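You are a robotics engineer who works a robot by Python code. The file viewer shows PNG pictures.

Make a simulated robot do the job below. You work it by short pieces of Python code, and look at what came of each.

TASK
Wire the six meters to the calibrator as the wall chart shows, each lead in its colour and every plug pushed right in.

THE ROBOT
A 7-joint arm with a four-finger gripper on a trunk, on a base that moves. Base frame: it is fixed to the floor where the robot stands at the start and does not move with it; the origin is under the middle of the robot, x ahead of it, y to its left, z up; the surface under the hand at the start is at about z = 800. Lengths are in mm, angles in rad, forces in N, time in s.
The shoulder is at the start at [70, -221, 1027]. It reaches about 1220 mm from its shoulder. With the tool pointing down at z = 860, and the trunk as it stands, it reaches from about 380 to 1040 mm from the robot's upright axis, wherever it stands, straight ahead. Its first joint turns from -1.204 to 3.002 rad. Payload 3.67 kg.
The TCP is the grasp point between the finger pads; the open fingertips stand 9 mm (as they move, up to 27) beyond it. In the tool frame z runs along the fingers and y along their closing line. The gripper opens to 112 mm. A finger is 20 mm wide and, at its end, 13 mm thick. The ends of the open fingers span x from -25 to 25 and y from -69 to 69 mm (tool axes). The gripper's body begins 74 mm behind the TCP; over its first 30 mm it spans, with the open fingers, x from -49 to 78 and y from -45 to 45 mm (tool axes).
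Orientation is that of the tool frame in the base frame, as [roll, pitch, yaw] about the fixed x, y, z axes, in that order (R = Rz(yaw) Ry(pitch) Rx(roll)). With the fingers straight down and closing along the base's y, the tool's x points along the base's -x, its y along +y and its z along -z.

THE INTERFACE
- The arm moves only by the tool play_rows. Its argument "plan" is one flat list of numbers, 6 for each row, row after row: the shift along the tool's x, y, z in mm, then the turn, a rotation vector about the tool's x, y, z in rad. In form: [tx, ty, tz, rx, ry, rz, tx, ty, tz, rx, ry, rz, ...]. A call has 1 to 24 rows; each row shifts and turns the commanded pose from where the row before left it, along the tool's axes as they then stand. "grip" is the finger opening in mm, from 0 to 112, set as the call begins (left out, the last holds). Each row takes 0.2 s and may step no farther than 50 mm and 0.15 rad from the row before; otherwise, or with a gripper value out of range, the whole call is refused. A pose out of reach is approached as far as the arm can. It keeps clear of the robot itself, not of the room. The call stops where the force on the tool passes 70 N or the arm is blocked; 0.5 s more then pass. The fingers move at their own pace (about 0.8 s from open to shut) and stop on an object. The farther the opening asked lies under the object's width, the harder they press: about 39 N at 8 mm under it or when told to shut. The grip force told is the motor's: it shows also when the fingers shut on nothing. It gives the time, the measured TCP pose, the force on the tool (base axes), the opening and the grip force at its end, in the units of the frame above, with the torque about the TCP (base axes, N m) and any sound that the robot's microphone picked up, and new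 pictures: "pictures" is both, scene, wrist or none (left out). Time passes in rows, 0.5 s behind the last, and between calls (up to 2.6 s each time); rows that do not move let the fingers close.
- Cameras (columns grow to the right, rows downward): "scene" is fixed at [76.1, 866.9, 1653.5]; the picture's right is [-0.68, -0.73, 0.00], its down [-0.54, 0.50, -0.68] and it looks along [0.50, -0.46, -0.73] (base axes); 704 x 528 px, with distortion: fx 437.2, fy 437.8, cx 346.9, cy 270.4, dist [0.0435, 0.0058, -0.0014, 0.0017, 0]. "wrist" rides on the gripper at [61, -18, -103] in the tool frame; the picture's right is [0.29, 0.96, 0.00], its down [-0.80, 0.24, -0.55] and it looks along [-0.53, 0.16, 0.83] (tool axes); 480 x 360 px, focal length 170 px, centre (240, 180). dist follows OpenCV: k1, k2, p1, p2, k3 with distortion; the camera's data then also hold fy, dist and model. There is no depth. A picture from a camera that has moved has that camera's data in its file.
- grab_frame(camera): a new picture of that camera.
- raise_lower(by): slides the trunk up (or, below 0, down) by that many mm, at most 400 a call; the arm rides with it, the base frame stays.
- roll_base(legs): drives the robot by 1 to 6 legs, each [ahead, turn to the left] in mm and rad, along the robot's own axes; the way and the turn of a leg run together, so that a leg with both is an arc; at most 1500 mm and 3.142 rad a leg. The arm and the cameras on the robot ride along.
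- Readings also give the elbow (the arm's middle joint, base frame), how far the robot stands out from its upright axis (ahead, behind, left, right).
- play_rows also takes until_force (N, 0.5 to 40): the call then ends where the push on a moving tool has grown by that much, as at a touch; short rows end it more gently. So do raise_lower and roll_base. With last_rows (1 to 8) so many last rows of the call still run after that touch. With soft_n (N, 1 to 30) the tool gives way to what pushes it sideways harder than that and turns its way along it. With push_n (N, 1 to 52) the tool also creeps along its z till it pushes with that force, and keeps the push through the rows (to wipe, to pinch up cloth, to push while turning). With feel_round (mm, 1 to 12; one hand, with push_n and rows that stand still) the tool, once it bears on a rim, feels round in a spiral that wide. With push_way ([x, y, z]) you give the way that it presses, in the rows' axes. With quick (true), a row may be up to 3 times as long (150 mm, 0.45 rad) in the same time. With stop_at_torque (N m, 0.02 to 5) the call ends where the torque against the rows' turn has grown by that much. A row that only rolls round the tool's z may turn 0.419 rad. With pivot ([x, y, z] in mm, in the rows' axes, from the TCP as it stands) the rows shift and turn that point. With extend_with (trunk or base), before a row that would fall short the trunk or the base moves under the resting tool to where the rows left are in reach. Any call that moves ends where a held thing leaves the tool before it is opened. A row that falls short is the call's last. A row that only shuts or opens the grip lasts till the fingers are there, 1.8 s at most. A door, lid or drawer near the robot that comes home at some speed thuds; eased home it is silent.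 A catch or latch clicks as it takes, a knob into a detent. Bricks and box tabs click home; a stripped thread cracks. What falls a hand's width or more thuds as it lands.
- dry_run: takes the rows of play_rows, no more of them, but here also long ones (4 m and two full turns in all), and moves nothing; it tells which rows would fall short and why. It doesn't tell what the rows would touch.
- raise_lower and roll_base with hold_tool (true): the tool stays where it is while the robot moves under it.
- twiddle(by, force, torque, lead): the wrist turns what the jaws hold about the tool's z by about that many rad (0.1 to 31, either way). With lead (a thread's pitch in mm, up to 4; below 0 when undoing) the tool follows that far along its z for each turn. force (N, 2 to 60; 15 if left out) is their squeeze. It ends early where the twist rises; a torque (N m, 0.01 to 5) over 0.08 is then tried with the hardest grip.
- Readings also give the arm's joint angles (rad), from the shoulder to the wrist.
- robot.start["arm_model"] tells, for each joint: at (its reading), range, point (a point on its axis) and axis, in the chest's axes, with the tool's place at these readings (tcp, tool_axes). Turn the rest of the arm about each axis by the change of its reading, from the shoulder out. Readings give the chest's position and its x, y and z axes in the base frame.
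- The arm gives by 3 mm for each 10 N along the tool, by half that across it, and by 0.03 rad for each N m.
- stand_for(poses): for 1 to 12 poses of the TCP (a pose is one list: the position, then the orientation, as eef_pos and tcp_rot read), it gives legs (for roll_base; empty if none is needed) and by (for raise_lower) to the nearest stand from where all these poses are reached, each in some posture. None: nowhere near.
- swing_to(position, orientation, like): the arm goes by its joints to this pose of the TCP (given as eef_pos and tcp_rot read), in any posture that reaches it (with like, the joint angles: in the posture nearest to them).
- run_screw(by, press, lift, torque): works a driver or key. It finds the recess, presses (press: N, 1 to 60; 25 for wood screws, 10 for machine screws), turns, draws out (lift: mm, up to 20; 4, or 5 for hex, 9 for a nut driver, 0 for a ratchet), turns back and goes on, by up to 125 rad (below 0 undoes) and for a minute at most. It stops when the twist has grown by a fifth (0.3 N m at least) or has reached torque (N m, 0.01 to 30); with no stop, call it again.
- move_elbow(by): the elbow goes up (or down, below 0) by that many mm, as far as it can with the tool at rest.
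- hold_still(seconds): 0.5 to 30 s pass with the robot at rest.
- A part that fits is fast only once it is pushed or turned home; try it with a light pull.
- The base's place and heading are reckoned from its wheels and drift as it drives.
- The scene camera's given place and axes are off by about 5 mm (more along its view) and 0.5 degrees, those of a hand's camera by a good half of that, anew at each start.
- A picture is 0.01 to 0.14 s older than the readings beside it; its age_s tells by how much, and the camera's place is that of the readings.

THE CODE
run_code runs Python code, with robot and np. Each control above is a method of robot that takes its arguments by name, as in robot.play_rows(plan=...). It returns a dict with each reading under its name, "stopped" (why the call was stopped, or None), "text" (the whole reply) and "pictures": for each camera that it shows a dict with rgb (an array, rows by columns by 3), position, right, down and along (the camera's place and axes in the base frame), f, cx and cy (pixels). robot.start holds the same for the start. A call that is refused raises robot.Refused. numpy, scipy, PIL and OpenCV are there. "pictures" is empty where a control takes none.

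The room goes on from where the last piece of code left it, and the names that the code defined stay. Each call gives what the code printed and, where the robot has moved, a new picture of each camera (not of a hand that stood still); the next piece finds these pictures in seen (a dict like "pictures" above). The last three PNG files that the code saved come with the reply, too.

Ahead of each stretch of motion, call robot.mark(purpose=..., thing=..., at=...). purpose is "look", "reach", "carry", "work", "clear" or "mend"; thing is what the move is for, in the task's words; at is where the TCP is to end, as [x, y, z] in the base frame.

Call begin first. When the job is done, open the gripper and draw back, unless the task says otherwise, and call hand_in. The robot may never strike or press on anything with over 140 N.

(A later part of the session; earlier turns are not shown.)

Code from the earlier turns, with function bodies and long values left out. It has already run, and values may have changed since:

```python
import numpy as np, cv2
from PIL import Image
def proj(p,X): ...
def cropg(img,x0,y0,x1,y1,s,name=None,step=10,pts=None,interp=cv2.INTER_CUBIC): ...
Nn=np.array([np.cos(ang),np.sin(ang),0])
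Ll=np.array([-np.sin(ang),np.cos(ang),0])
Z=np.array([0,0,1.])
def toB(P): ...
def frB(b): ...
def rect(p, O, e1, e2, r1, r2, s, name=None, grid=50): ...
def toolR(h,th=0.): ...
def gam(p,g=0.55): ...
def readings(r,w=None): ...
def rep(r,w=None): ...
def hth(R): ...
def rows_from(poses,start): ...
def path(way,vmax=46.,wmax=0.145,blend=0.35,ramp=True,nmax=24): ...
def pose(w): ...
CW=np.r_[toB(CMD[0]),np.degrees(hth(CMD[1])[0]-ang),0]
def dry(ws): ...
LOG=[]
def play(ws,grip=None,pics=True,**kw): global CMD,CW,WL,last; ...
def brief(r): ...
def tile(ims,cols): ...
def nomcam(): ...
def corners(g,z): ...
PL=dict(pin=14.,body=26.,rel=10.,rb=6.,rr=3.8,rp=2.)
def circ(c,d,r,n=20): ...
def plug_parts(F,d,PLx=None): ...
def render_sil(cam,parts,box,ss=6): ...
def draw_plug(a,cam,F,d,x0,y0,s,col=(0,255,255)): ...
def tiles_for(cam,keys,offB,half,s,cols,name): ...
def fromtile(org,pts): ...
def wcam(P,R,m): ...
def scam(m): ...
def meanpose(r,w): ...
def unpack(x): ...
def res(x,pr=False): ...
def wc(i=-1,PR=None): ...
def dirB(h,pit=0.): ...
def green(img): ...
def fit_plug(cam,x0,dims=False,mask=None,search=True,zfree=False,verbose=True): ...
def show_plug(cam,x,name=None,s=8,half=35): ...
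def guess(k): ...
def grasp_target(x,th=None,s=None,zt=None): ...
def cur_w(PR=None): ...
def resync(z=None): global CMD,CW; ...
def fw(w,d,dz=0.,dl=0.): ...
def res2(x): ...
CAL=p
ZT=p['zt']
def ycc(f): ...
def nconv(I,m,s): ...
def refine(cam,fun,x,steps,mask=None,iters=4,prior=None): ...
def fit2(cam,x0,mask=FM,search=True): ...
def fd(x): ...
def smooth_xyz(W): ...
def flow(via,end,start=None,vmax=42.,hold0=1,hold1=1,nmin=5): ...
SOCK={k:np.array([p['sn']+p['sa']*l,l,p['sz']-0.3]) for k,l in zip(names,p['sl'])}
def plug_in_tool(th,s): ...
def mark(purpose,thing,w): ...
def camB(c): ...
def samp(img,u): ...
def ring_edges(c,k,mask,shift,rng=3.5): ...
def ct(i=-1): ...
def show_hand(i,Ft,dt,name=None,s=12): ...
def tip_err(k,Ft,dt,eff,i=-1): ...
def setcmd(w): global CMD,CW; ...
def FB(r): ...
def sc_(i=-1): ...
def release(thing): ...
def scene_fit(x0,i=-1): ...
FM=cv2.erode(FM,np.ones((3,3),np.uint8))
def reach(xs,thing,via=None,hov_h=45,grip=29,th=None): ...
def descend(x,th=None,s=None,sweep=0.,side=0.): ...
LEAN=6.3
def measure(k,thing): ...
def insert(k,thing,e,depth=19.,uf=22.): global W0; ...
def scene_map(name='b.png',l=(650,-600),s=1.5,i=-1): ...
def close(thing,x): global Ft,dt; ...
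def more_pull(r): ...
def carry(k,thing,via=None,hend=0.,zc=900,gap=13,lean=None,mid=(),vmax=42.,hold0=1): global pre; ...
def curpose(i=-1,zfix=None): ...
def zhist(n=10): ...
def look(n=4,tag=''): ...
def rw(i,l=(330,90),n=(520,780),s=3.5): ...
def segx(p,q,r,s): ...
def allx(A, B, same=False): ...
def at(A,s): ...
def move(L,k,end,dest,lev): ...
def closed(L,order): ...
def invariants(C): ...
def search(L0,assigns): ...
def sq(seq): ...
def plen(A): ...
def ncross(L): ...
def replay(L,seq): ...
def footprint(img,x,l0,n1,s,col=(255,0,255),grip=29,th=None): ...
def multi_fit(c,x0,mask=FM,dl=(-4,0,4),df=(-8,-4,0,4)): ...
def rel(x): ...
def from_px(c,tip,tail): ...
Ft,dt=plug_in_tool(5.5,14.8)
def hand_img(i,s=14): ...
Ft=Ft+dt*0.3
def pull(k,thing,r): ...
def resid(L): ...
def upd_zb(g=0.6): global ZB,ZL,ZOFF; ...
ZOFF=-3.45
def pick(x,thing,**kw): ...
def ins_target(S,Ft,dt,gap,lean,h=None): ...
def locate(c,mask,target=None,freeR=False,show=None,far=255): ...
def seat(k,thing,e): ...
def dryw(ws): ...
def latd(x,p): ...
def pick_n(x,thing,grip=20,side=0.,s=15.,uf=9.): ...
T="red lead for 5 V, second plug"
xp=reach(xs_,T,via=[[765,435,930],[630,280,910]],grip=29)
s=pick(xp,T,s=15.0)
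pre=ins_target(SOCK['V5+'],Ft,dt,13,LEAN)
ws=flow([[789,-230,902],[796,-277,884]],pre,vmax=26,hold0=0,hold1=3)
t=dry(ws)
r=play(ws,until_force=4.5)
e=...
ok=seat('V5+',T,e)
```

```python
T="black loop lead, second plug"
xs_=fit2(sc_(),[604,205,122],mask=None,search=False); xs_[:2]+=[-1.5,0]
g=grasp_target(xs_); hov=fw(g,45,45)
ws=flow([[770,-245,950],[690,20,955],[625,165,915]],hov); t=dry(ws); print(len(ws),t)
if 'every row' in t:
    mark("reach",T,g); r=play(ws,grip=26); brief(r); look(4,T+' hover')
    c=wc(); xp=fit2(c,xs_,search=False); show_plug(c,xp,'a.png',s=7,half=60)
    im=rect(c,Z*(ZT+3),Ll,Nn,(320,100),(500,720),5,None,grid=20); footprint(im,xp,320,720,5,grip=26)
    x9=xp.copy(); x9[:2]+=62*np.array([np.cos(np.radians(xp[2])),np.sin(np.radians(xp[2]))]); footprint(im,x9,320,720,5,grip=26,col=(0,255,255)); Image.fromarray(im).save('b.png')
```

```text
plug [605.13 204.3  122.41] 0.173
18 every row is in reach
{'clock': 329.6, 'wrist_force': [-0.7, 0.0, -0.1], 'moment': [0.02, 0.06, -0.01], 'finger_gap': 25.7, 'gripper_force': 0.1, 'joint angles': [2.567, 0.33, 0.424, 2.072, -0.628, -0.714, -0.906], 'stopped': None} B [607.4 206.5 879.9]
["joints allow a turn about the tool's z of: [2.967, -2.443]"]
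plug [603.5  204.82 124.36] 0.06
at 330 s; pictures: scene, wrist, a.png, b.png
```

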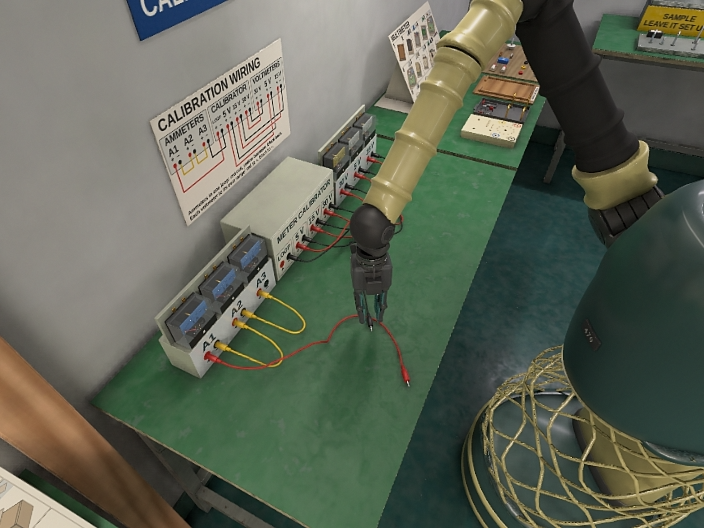

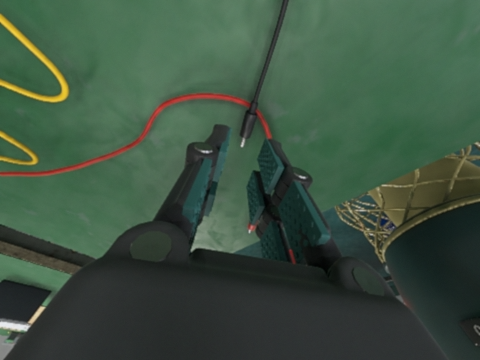

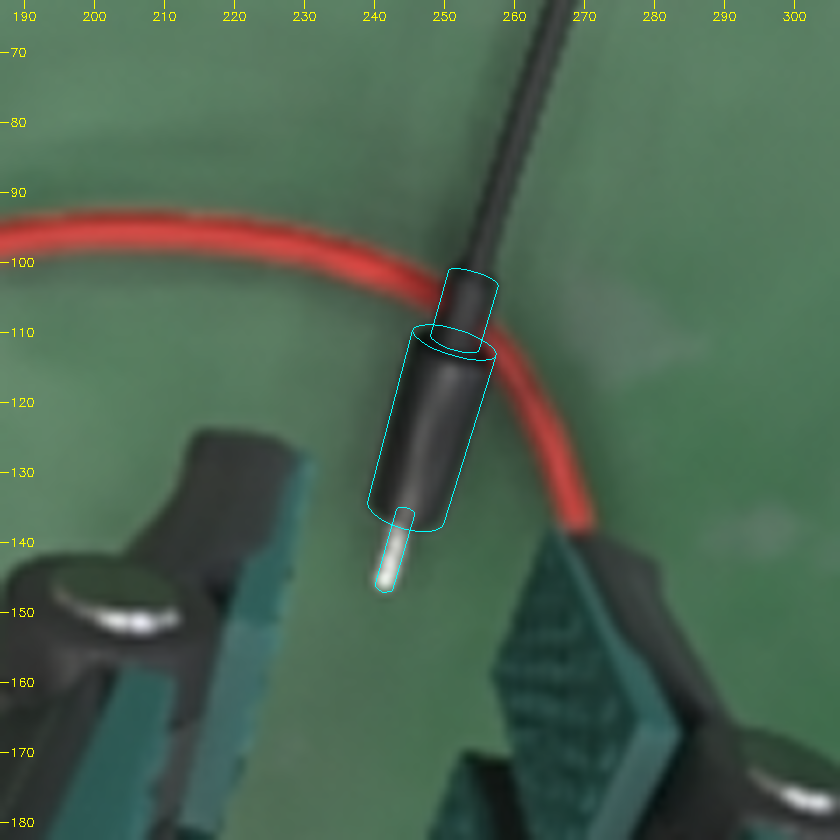

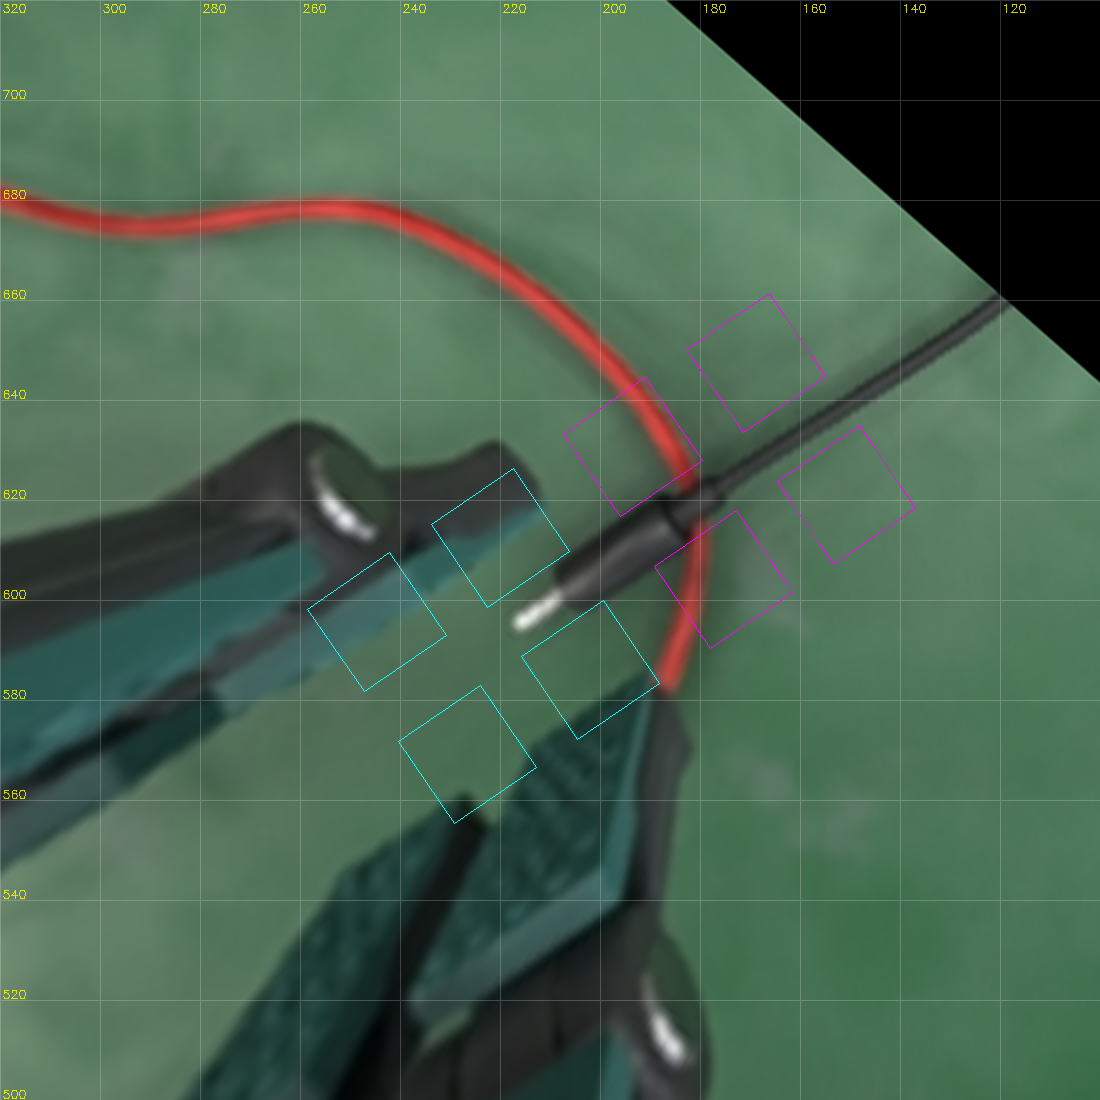

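```python
off=CW-cur_w(); off[2]=ZOFF; off[4]=0
g=grasp_target(xp,s=15.2)+off; g[2]+=0.3; g1=fw(g,70); a=CW.copy(); H=a[2]-g[2]; ws=[]
for f,u in((.86,.35),(.6,.8),(.33,1),(.14,1),(.04,1),(0,1)):
    w=a+(g1-a)*u; w[2]=g[2]+H*f; ws.append(w)
ws+=[fw(g,d) for d in(65,53,38,23,10,2,0)]
r=play(ws); print(FB(r),toB(r['eef_pos']))
look(3,T+' swept'); c=wc(); x2=fit2(c,xp); show_plug(c,x2,'c.png',s=9,half=33); print(rel(x2))
scene_map(l=(420,-380),s=2)
```

```text
(array([-0.7,  0.2,  0.7]), array([-0.02, -0.  ,  0.  ])) [627.37013985 169.37457785 828.9       ]
plug [603.49 205.38 123.91] 0.065
(np.float64(14.942496426420156), np.float64(-1.3651710350556812), np.float64(-0.600495237989918))
at 333 s; pictures: scene, wrist, c.png, b.png
```

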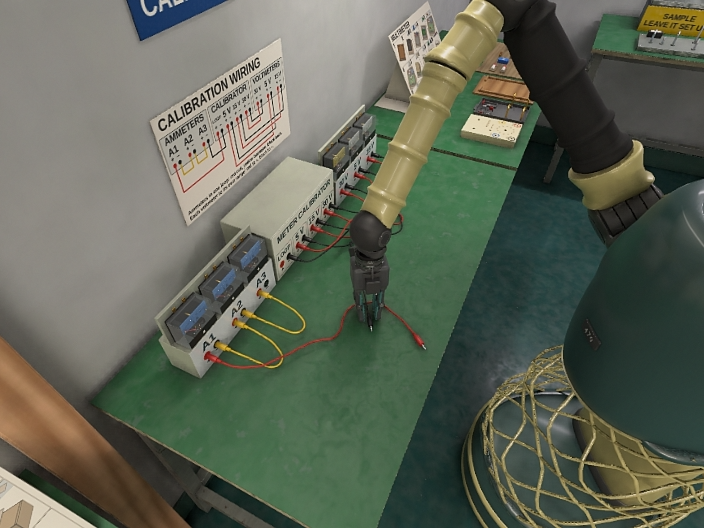

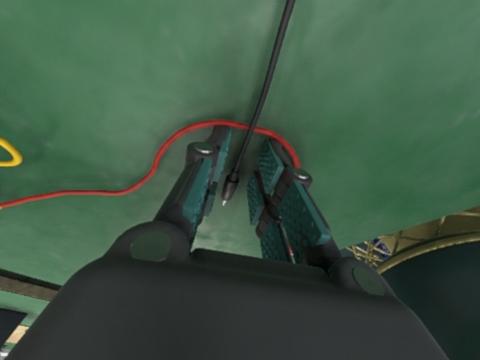

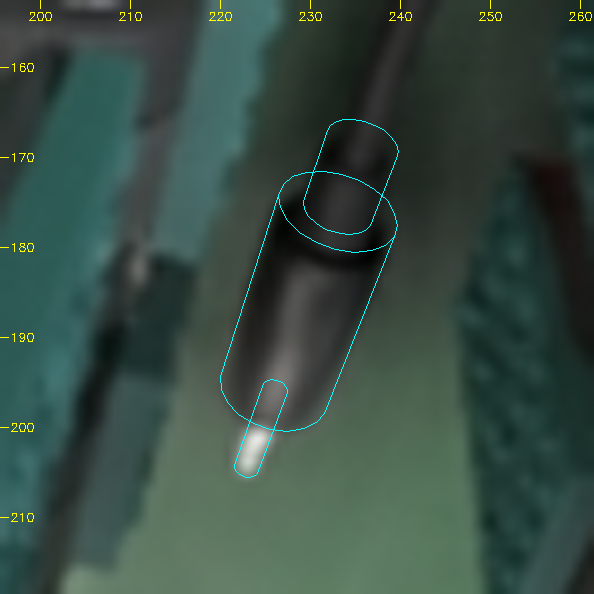

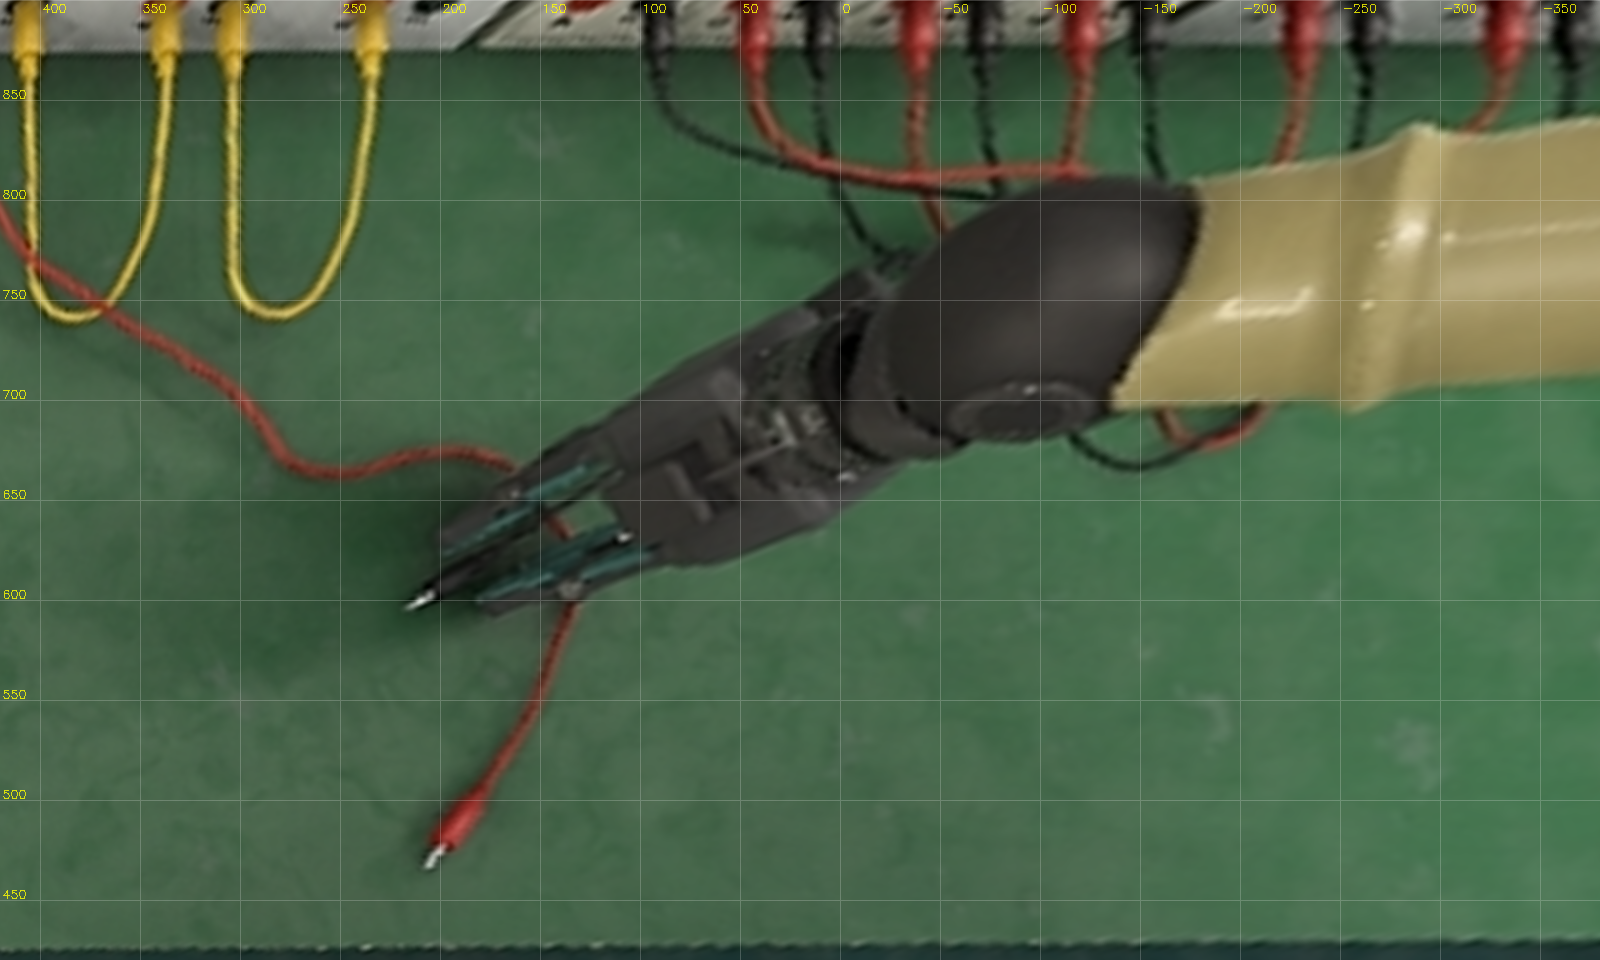

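```python
ii=[j for j,g in enumerate(LOG) if g['tag'].endswith(' down') and 'black' in g['tag']][-4:]+[len(LOG)-1]
ims=[cropg(gam(LOG[j]['W'],.5),212,120,262,212,8,step=10) for j in ii]
Image.fromarray(tile(ims,5)).save('a.png'); print([LOG[j]['tag'] for j in ii])
```

```text
['black lead for 5 V, first plug down', 'black lead for 5 V, second plug down', 'red loop lead, end lying over the black lead down', 'black loop lead, first plug down', 'black loop lead, second plug swept']
at 333 s; pictures: a.png
```

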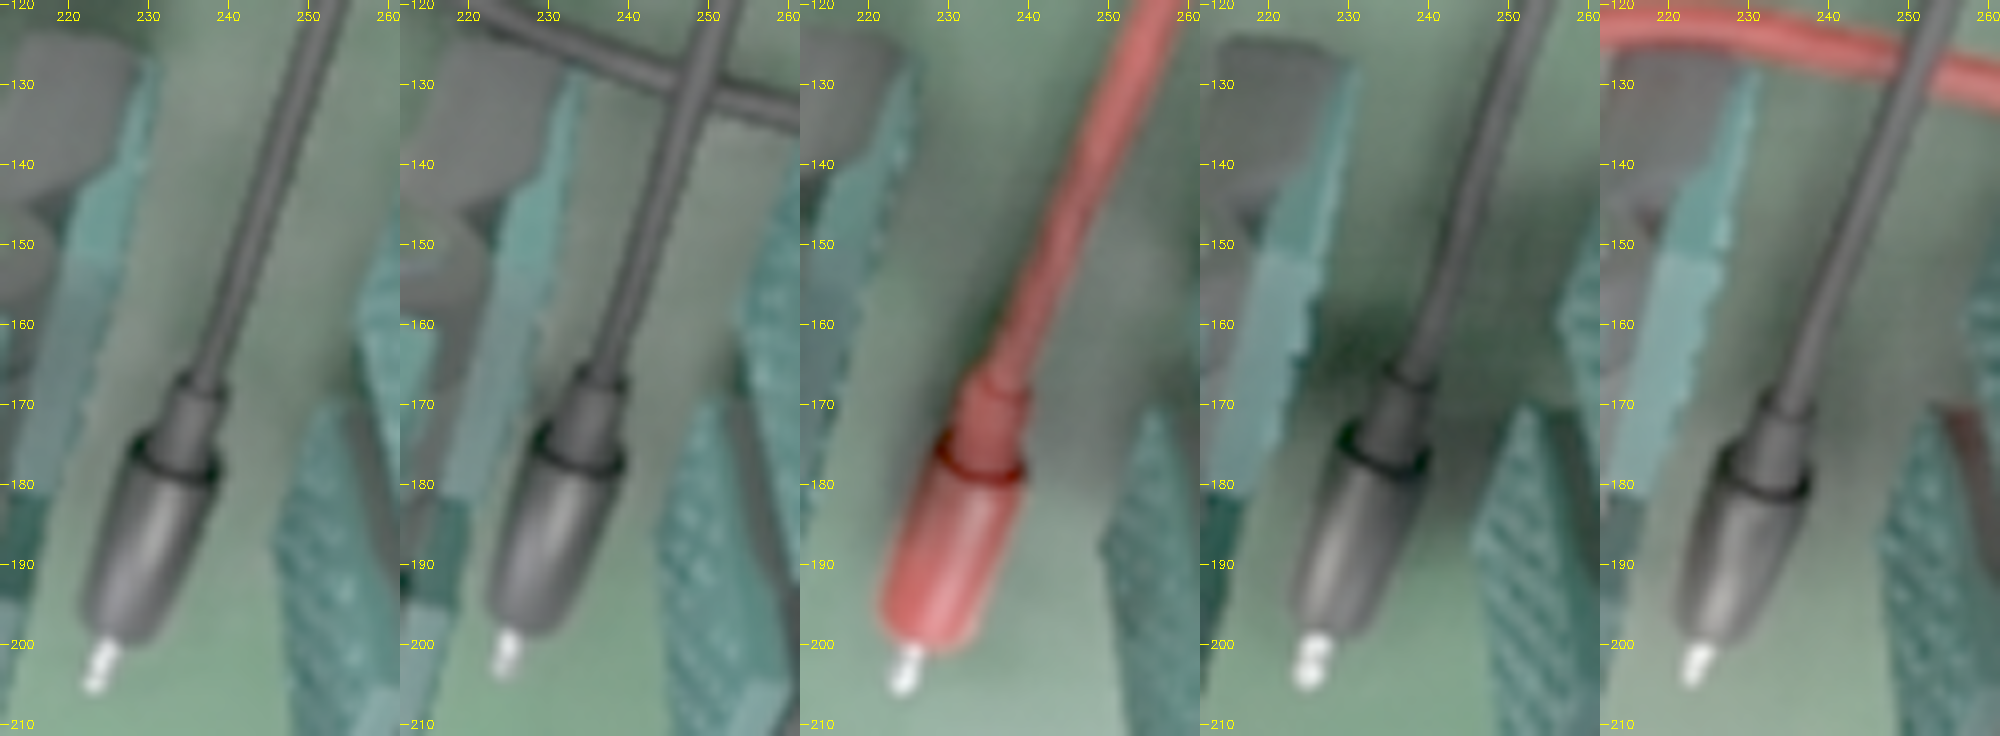

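```python
def pfun(x):
    p=np.radians(x[3]); return frB([x[0],x[1],ZT+6*np.cos(p)]),dirB(x[2])*np.cos(p)-Z*np.sin(p),PL
c=wc(); xq,er=refine(c,pfun,np.r_[x2,5.],[.25,.25,.8,1.2],FM,iters=6); print(xq,er)
j=ii[0]; c0=wc(j); xq0,er0=refine(c0,pfun,np.r_[766.0,75.6,-96.7,2.],[.25,.25,.8,1.2],FM,iters=6); print(xq0,er0)
ims=[]
for cc,jj,xx in((c0,j,np.r_[766.01,75.6,-96.71,0.]),(c,-1,np.r_[x2,0]),(c,-1,xq),(c,-1,np.r_[x2[:2]-0.6*np.array([np.cos(np.radians(x2[2])),np.sin(np.radians(x2[2]))]),x2[2],6.5])):
    a=cropg(gam(LOG[jj]['W'],.5),215,160,245,210,14,step=5); F,d,_=pfun(xx); draw_plug(a,cc,F,d,215,160,14); ims.append(a)
Image.fromarray(tile(ims,4)).save('a.png')
```

```text
[603.4830781  205.39875252 124.69209514   5.57560874] 0.0641041214557084
[766.03263146  74.48272477 -97.05242174  -2.18260359] 0.057741784791048564
at 333 s; pictures: a.png
```

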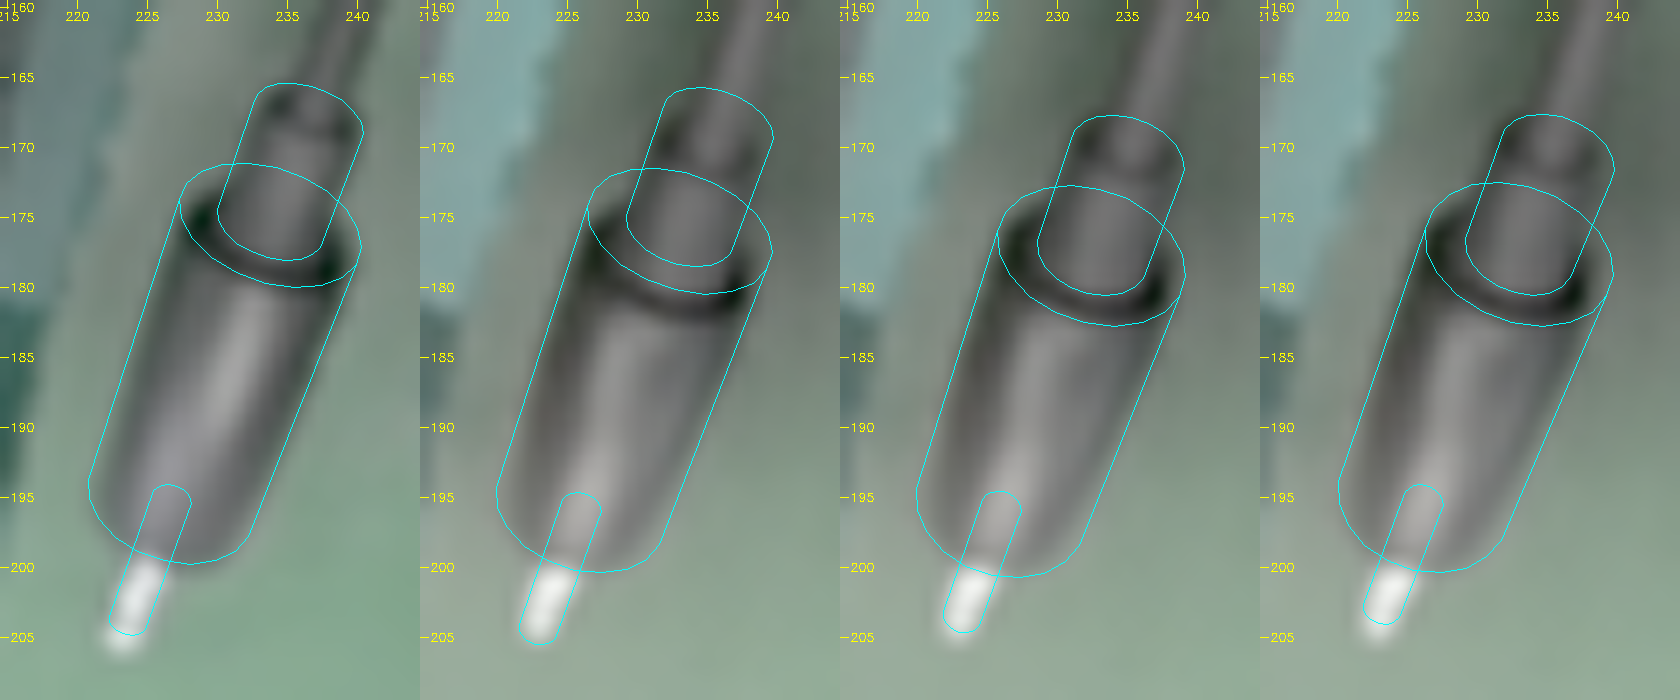

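```python
s=close(T,x2); print(s)
p=np.radians(6.0); Rg=toolR(0,np.radians(cur_w()[4])); dt=Rg.T@np.array([np.cos(p),0,-np.sin(p)])
print(Ft,dt,cur_w())
jj=[j for j,g in enumerate(LOG) if g['tag']=='black lead for 5 V, first plug closed' and j>60][0]
a0=cropg(gam(LOG[jj]['W'],.5),215,160,245,210,14,step=5); F0,d0=plug_in_tool(5.5,15.49); draw_plug(a0,ct(jj),F0+[0,0,-.2],d0,215,160,14)
a1=cropg(gam(LOG[-1]['W'],.5),215,160,245,210,14,step=5); draw_plug(a1,ct(),Ft,dt,215,160,14)
Image.fromarray(tile([a0,a1,cropg(gam(LOG[jj]['W'],.5),215,160,245,210,14,step=5),cropg(gam(LOG[-1]['W'],.5),215,160,245,210,14,step=5)],4)).save('a.png')
```

```text
plug [603.46 205.41 123.9 ] 0.064
s 14.96 lat -1.36 dh -0.6
closed 12.2 29.4 (array([-0.2, -0.6, -0.1]), array([ 0.02,  0.02, -0.03]))
14.958714605961086
[-40.50764474   0.          27.07751058] [-0.98018293  0.          0.19809448] [626.34518172 169.24301965 829.42056643 124.54296872   5.42555134]
at 334 s; pictures: scene, wrist, c.png, a.png
```

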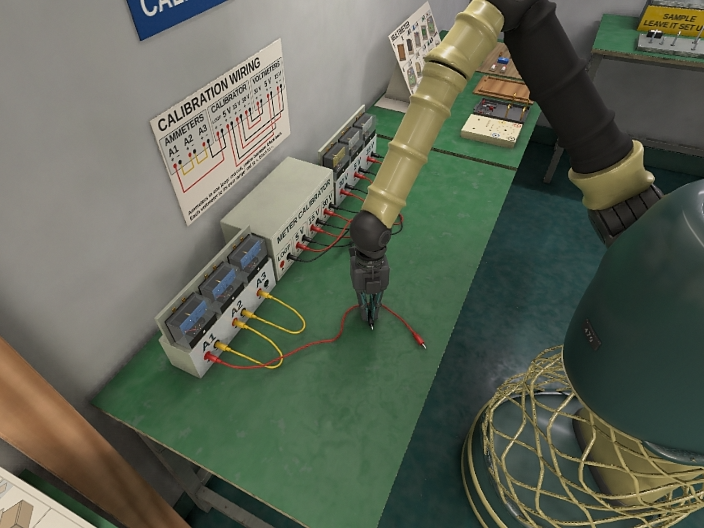

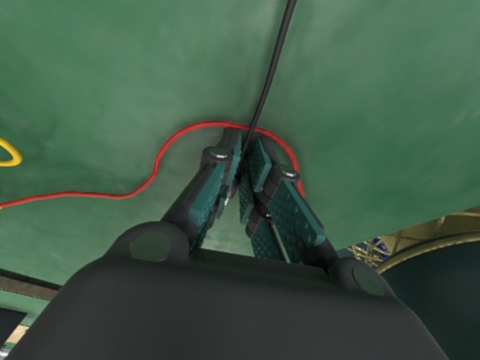

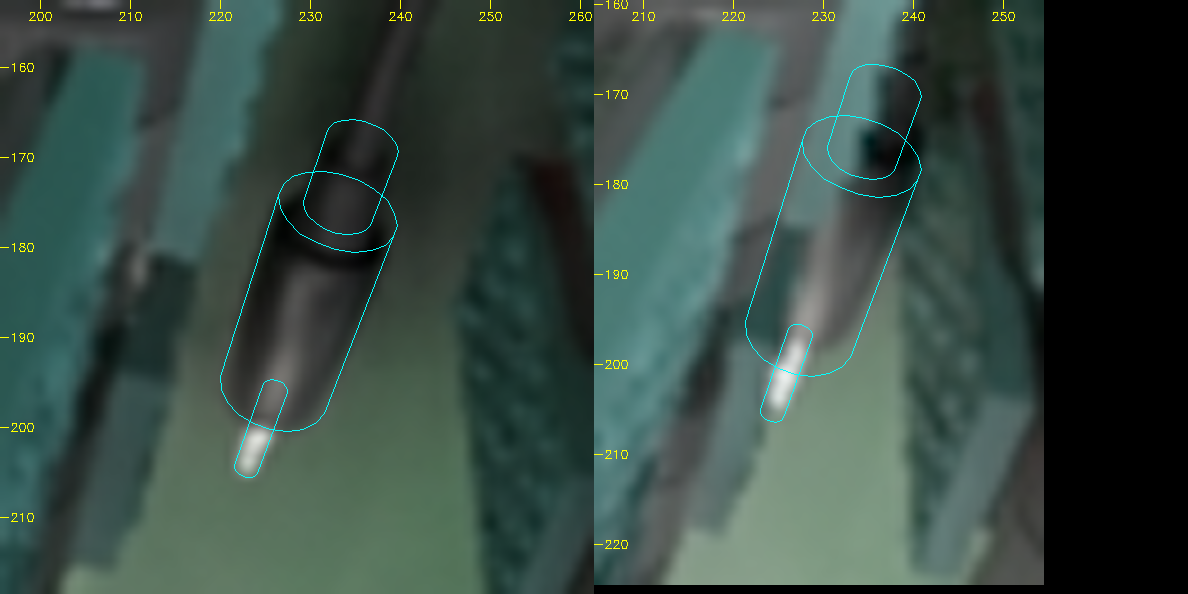

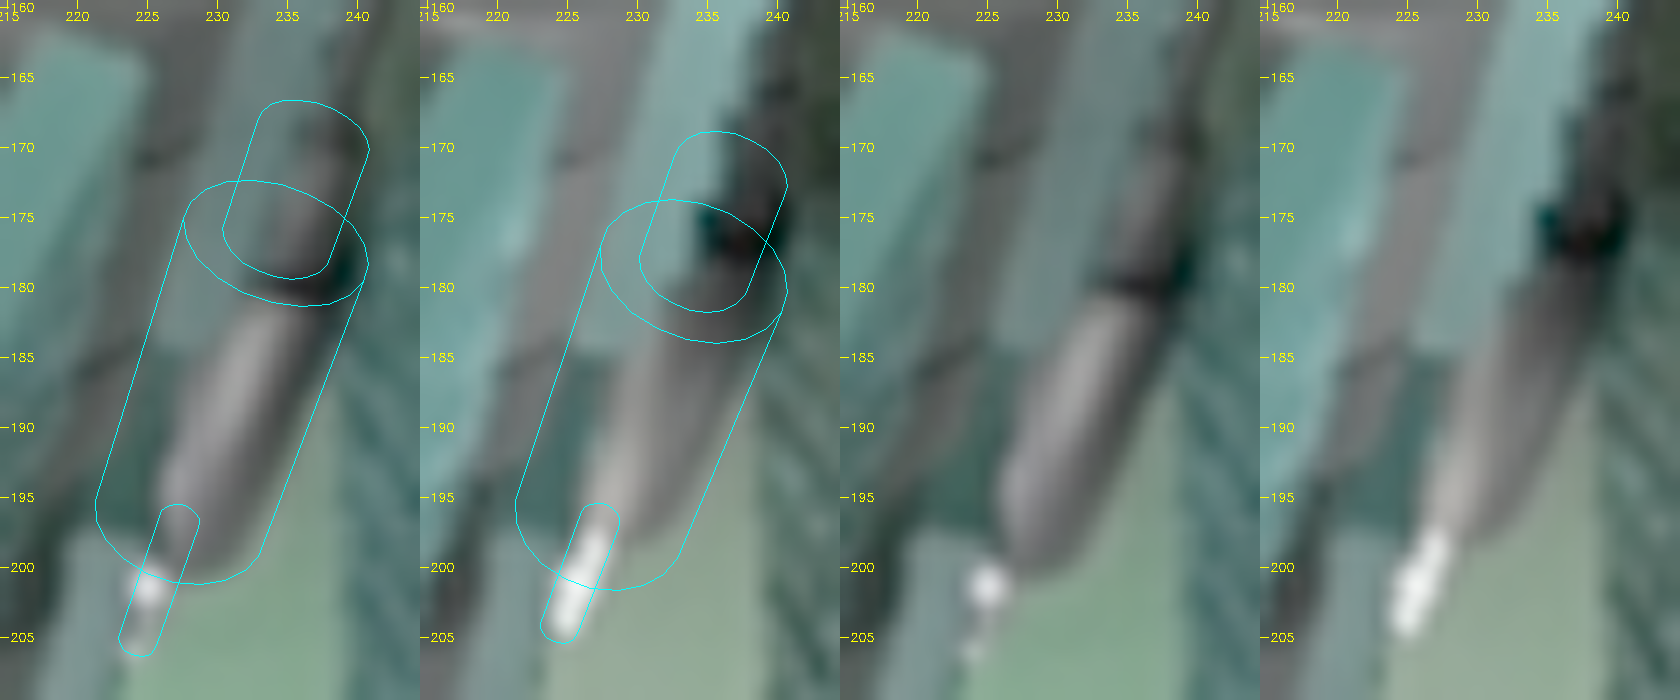

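```python
n_=len(LOG); print([(j,LOG[j]['tag']) for j in range(n_-4,n_)])
def pin_centroid(img,u,r=6,thr=0.55):
    I=img.astype(float).min(-1) if img.ndim==3 else img
    x0,y0=int(u[0])-r,int(u[1])-r; p=I[y0:y0+2*r+2,x0:x0+2*r+2]
    bg=np.percentile(p,60); w=np.clip(p-(bg+(p.max()-bg)*(1-thr)*0.6),0,None)
    yy,xx=np.mgrid[:p.shape[0],:p.shape[1]]; return np.array([x0+(w*xx).sum()/w.sum(),y0+(w*yy).sum()/w.sum()]),p.max()
ims=[]
for j in range(n_-4,n_):
    cs=sc_(j); P=frB([x2[0],x2[1],ZT+6])+dirB(x2[2])*8; u=proj(cs,P)
    print(j,LOG[j]['tag'],u.round(2),pin_centroid(LOG[j]['S']['rgbf'],u,4))
    ims.append(cropg(gam(LOG[j]['S'],.6),u[0]-9,u[1]-16,u[0]+10,u[1]+8,22,step=5,pts=u))
Image.fromarray(tile(ims,4)).save('a.png')
cs=sc_(); P=frB([x2[0],x2[1],ZT+6])+dirB(x2[2])*8
print('scene px per mm fwd',proj(cs,P+dirB(x2[2]))-proj(cs,P),'up',proj(cs,P+Z)-proj(cs,P))
c=wc(); print('wrist px per mm fwd',proj(c,P+dirB(x2[2]))-proj(c,P),'up',proj(c,P+Z)-proj(c,P))
```

```text
[(146, 'black loop lead, second plug hover'), (147, 'black loop lead, second plug swept'), (148, 'black loop lead, second plug down'), (149, 'black loop lead, second plug closed')]
146 black loop lead, second plug hover [370.81 328.33] (array([370.93967373, 328.01350774]), np.float64(211.0))
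147 black loop lead, second plug swept [370.81 328.33] (array([370.91939124, 327.91236191]), np.float64(210.3333282470703))
148 black loop lead, second plug down [370.81 328.33] (array([370.91727794, 327.90680416]), np.float64(209.0))
149 black loop lead, second plug closed [370.81 328.33] (array([371.93082926, 327.43739011]), np.float64(211.6666717529297))
scene px per mm fwd [0.07190126 0.34753077] up [ 0.01792637 -0.25011412]
wrist px per mm fwd [-0.23547222  0.66324967] up [-0.09404089  0.73108818]
at 334 s; pictures: a.png
```

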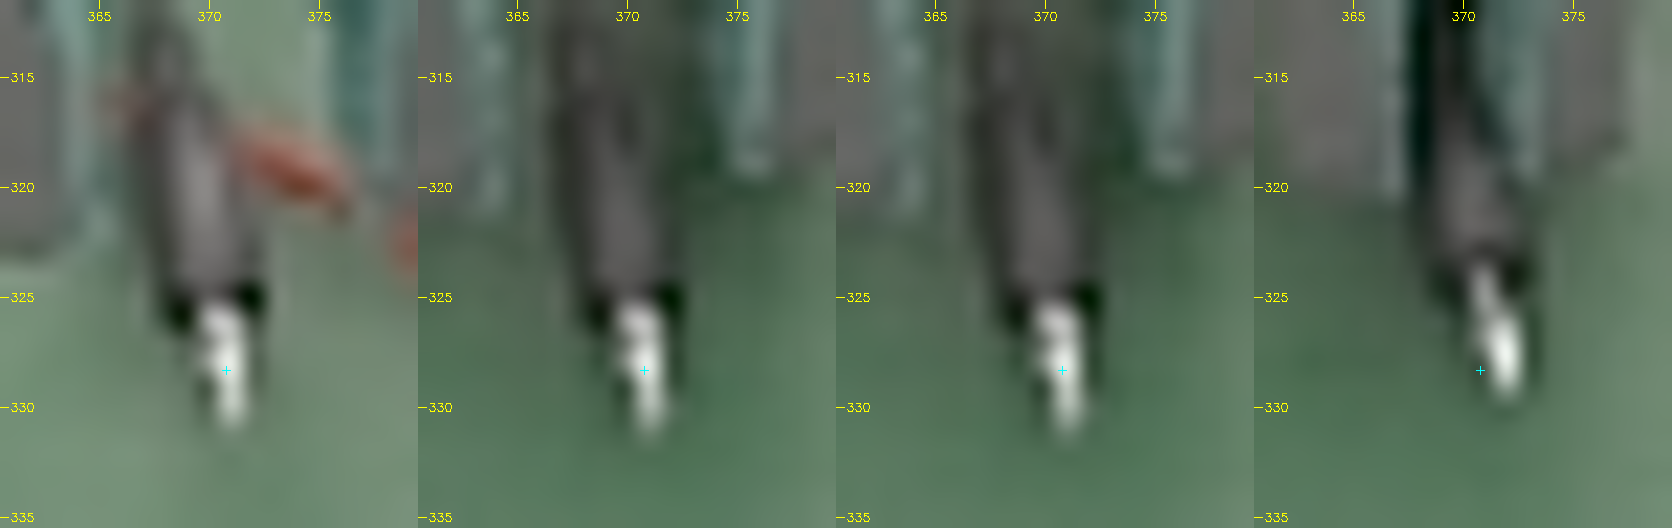

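```python
Ft,dt=plug_in_tool(cur_w()[4]-0.6,12.5); Ft0,_=plug_in_tool(cur_w()[4],12.5); Ft=Ft0+[0,0,-0.2]
pre=ins_target(SOCK['A3-'],Ft,dt,13,LEAN-0.3); pre[:3]+=[-0.8,0,0.6]; print(pre)
ws=flow([[634,168,872],[700,185,905],[772,212,893]],pre,vmax=30,hold0=1,hold1=3); t=dry(ws); print(len(ws),t); print(ws.round(0))
if 'every row' in t:
    mark("carry",T+" to A3-",pre)
    k=len(ws)-6
    r=play(ws[:k]); print(FB(r))
    if np.linalg.norm(r['wrist_force'])<3:
        r=play(ws[k:],until_force=4.5); brief(r)
        if not r['stopped']: e=measure('A3-',T)
        else: look(3,'stopped')
    else: look(3,'tight')
scene_map(l=(420,-380),s=2)
```

```text
[8.08377923e+02 2.26472084e+02 8.58418255e+02 4.18397882e-01
 6.00000000e+00]
20 every row is in reach
[[623. 169. 828. 124.   6.]
 [625. 169. 836. 120.   6.]
 [630. 169. 849. 111.   6.]
 [636. 170. 861. 103.   6.]
 [645. 171. 872.  95.   6.]
 [655. 174. 881.  87.   6.]
 [666. 176. 888.  79.   6.]
 [678. 180. 894.  71.   6.]
 [691. 183. 897.  62.   6.]
 [704. 187. 900.  54.   6.]
 [717. 192. 901.  46.   6.]
 [730. 196. 900.  38.   6.]
 [743. 201. 898.  30.   6.]
 [755. 206. 894.  22.   6.]
 [767. 210. 889.  13.   6.]
 [778. 215. 883.   5.   6.]
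 [789. 219. 876.   0.   6.]
 [799. 223. 867.   0.   6.]
 [806. 225. 861.   0.   6.]
 [808. 226. 858.   0.   6.]]
(array([ 0.7, -0.8, -1.1]), array([-0.04, -0.02,  0.01]))
{'clock': 340.5, 'wrist_force': [0.6, -1.0, -0.2], 'moment': [-0.02, 0.0, 0.03], 'finger_gap': 12.2, 'gripper_force': 30.2, 'joint angles': [2.435, -0.098, -0.045, 1.655, 0.077, -0.696, 0.487], 'stopped': None} B [812.8 227.  864.8]
["joints allow a turn about the tool's z of: [0.873, -4.363]"]
Traceback (most recent call last):
  File "code126", line 10, in <module>
    if not r['stopped']: e=measure('A3-',T)
                           ~~~~~~~^^^^^^^^^
  File "code34", line 12, in measure
    look(5,thing+' pre'); c=wc(); eff=locate(c,CM,k); e,dd=tip_err(k,Ft,dt,eff); print('tip err',e.round(2),'dir',dd.round(3))
                                      ~~~~~~^^^^^^^^
  File "code65", line 6, in locate
    E={k:ring_edges(c,k,mask,sh,3.5 if it==0 else 2.8) for k in names if abs(SOCK[k][1]-cb['position'][1])<far}
         ~~~~~~~~~~^^^^^^^^^^^^^^^^^^^^^^^^^^^^^^^^^^^
  File "code27", line 14, in ring_edges
    e=np.stack([p['sa']*np.cos(t),np.cos(t),np.sin(t)],-1); u=proj(cb,S+rr[None,:,None]*e[:,None,:]); out=[]
                ~^^^^^^
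IndexError: invalid index to scalar variable.
at 340 s; pictures: scene, wrist
```

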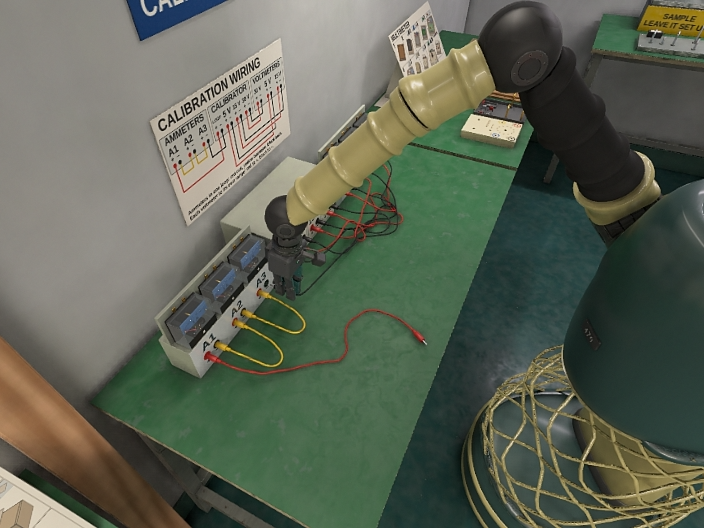

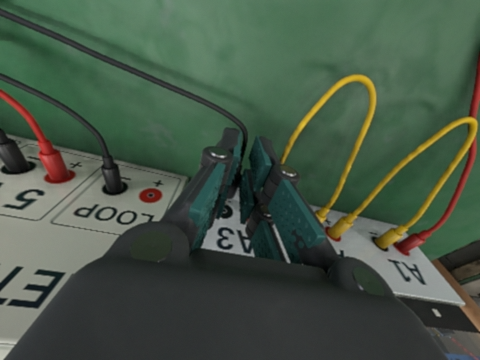

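```python
p=CAL
e=measure('A3-',T)
scene_map(l=(420,-380),s=2)
```

```text
rings {'A1+': 25, 'A1-': 16, 'A2+': 9, 'A3-': 23, 'L+': 48, 'L-': 40, 'C5+': 40, 'C5-': 28} eff [ 1.34 -0.19 -1.5 ] sd [0.24 0.41 0.26] rms 0.62
tip err [ 9.46  0.55 -0.03] dir [1.    0.008 0.018]
at 340 s; pictures: a.png, b.png
```

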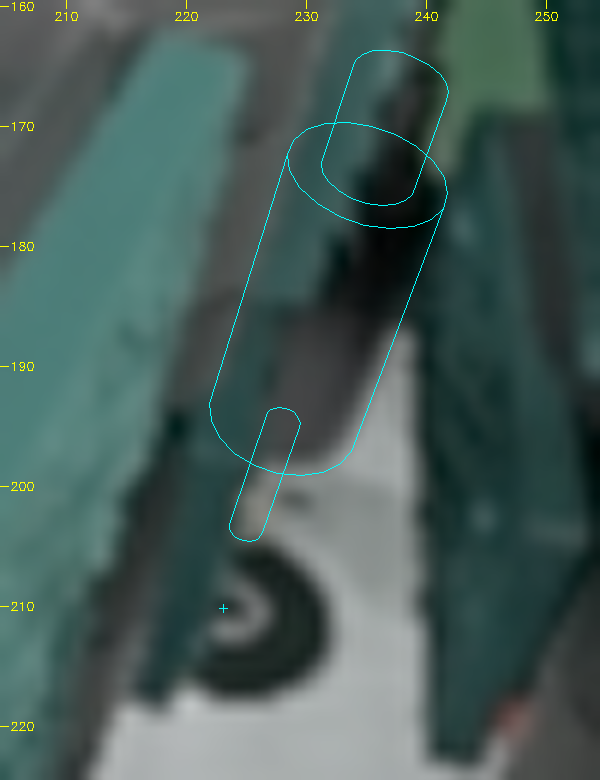

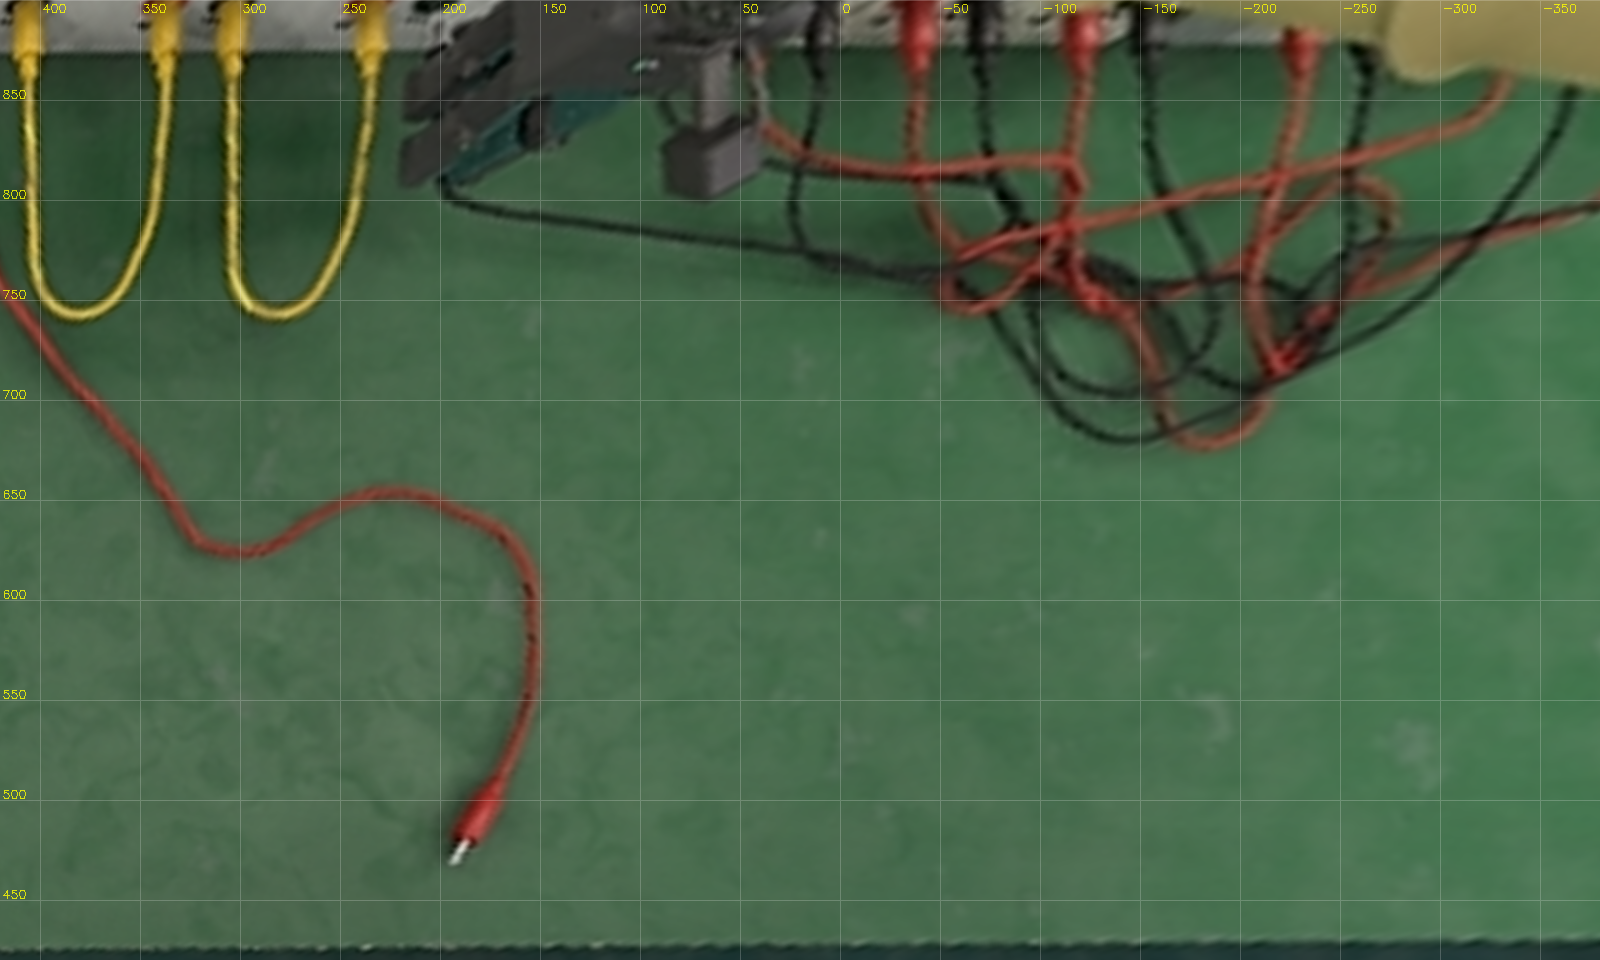

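```python
ok=seat('A3-',T,e)
print(ok)
if ok:
    release(T); look(4,'released')
scene_map(l=(420,-380),s=2)
```

```text
push (array([-12.7,   0.5,   2.1]), array([0.04, 0.19, 0.13])) heard ['heard: snap']
depth [19.  -0.7  6.1  0.3 -0.5]
pull (array([0.7, 1.6, 2.9]), array([-0.  , -0.15,  0.11])) []
rings {'A1+': 26, 'A1-': 23, 'A2+': 32, 'L+': 48, 'L-': 40, 'C5+': 39, 'C5-': 21} eff [ 0.92  0.07 -0.87] sd [0.22 0.43 0.22] rms 0.58
seated [-13.93  -0.57  -0.42]
pull more (array([5.4, 0.7, 1. ]), array([-0.  , -0.12,  0.12]))
True
at 346 s; pictures: scene, wrist, c.png, b.png
```

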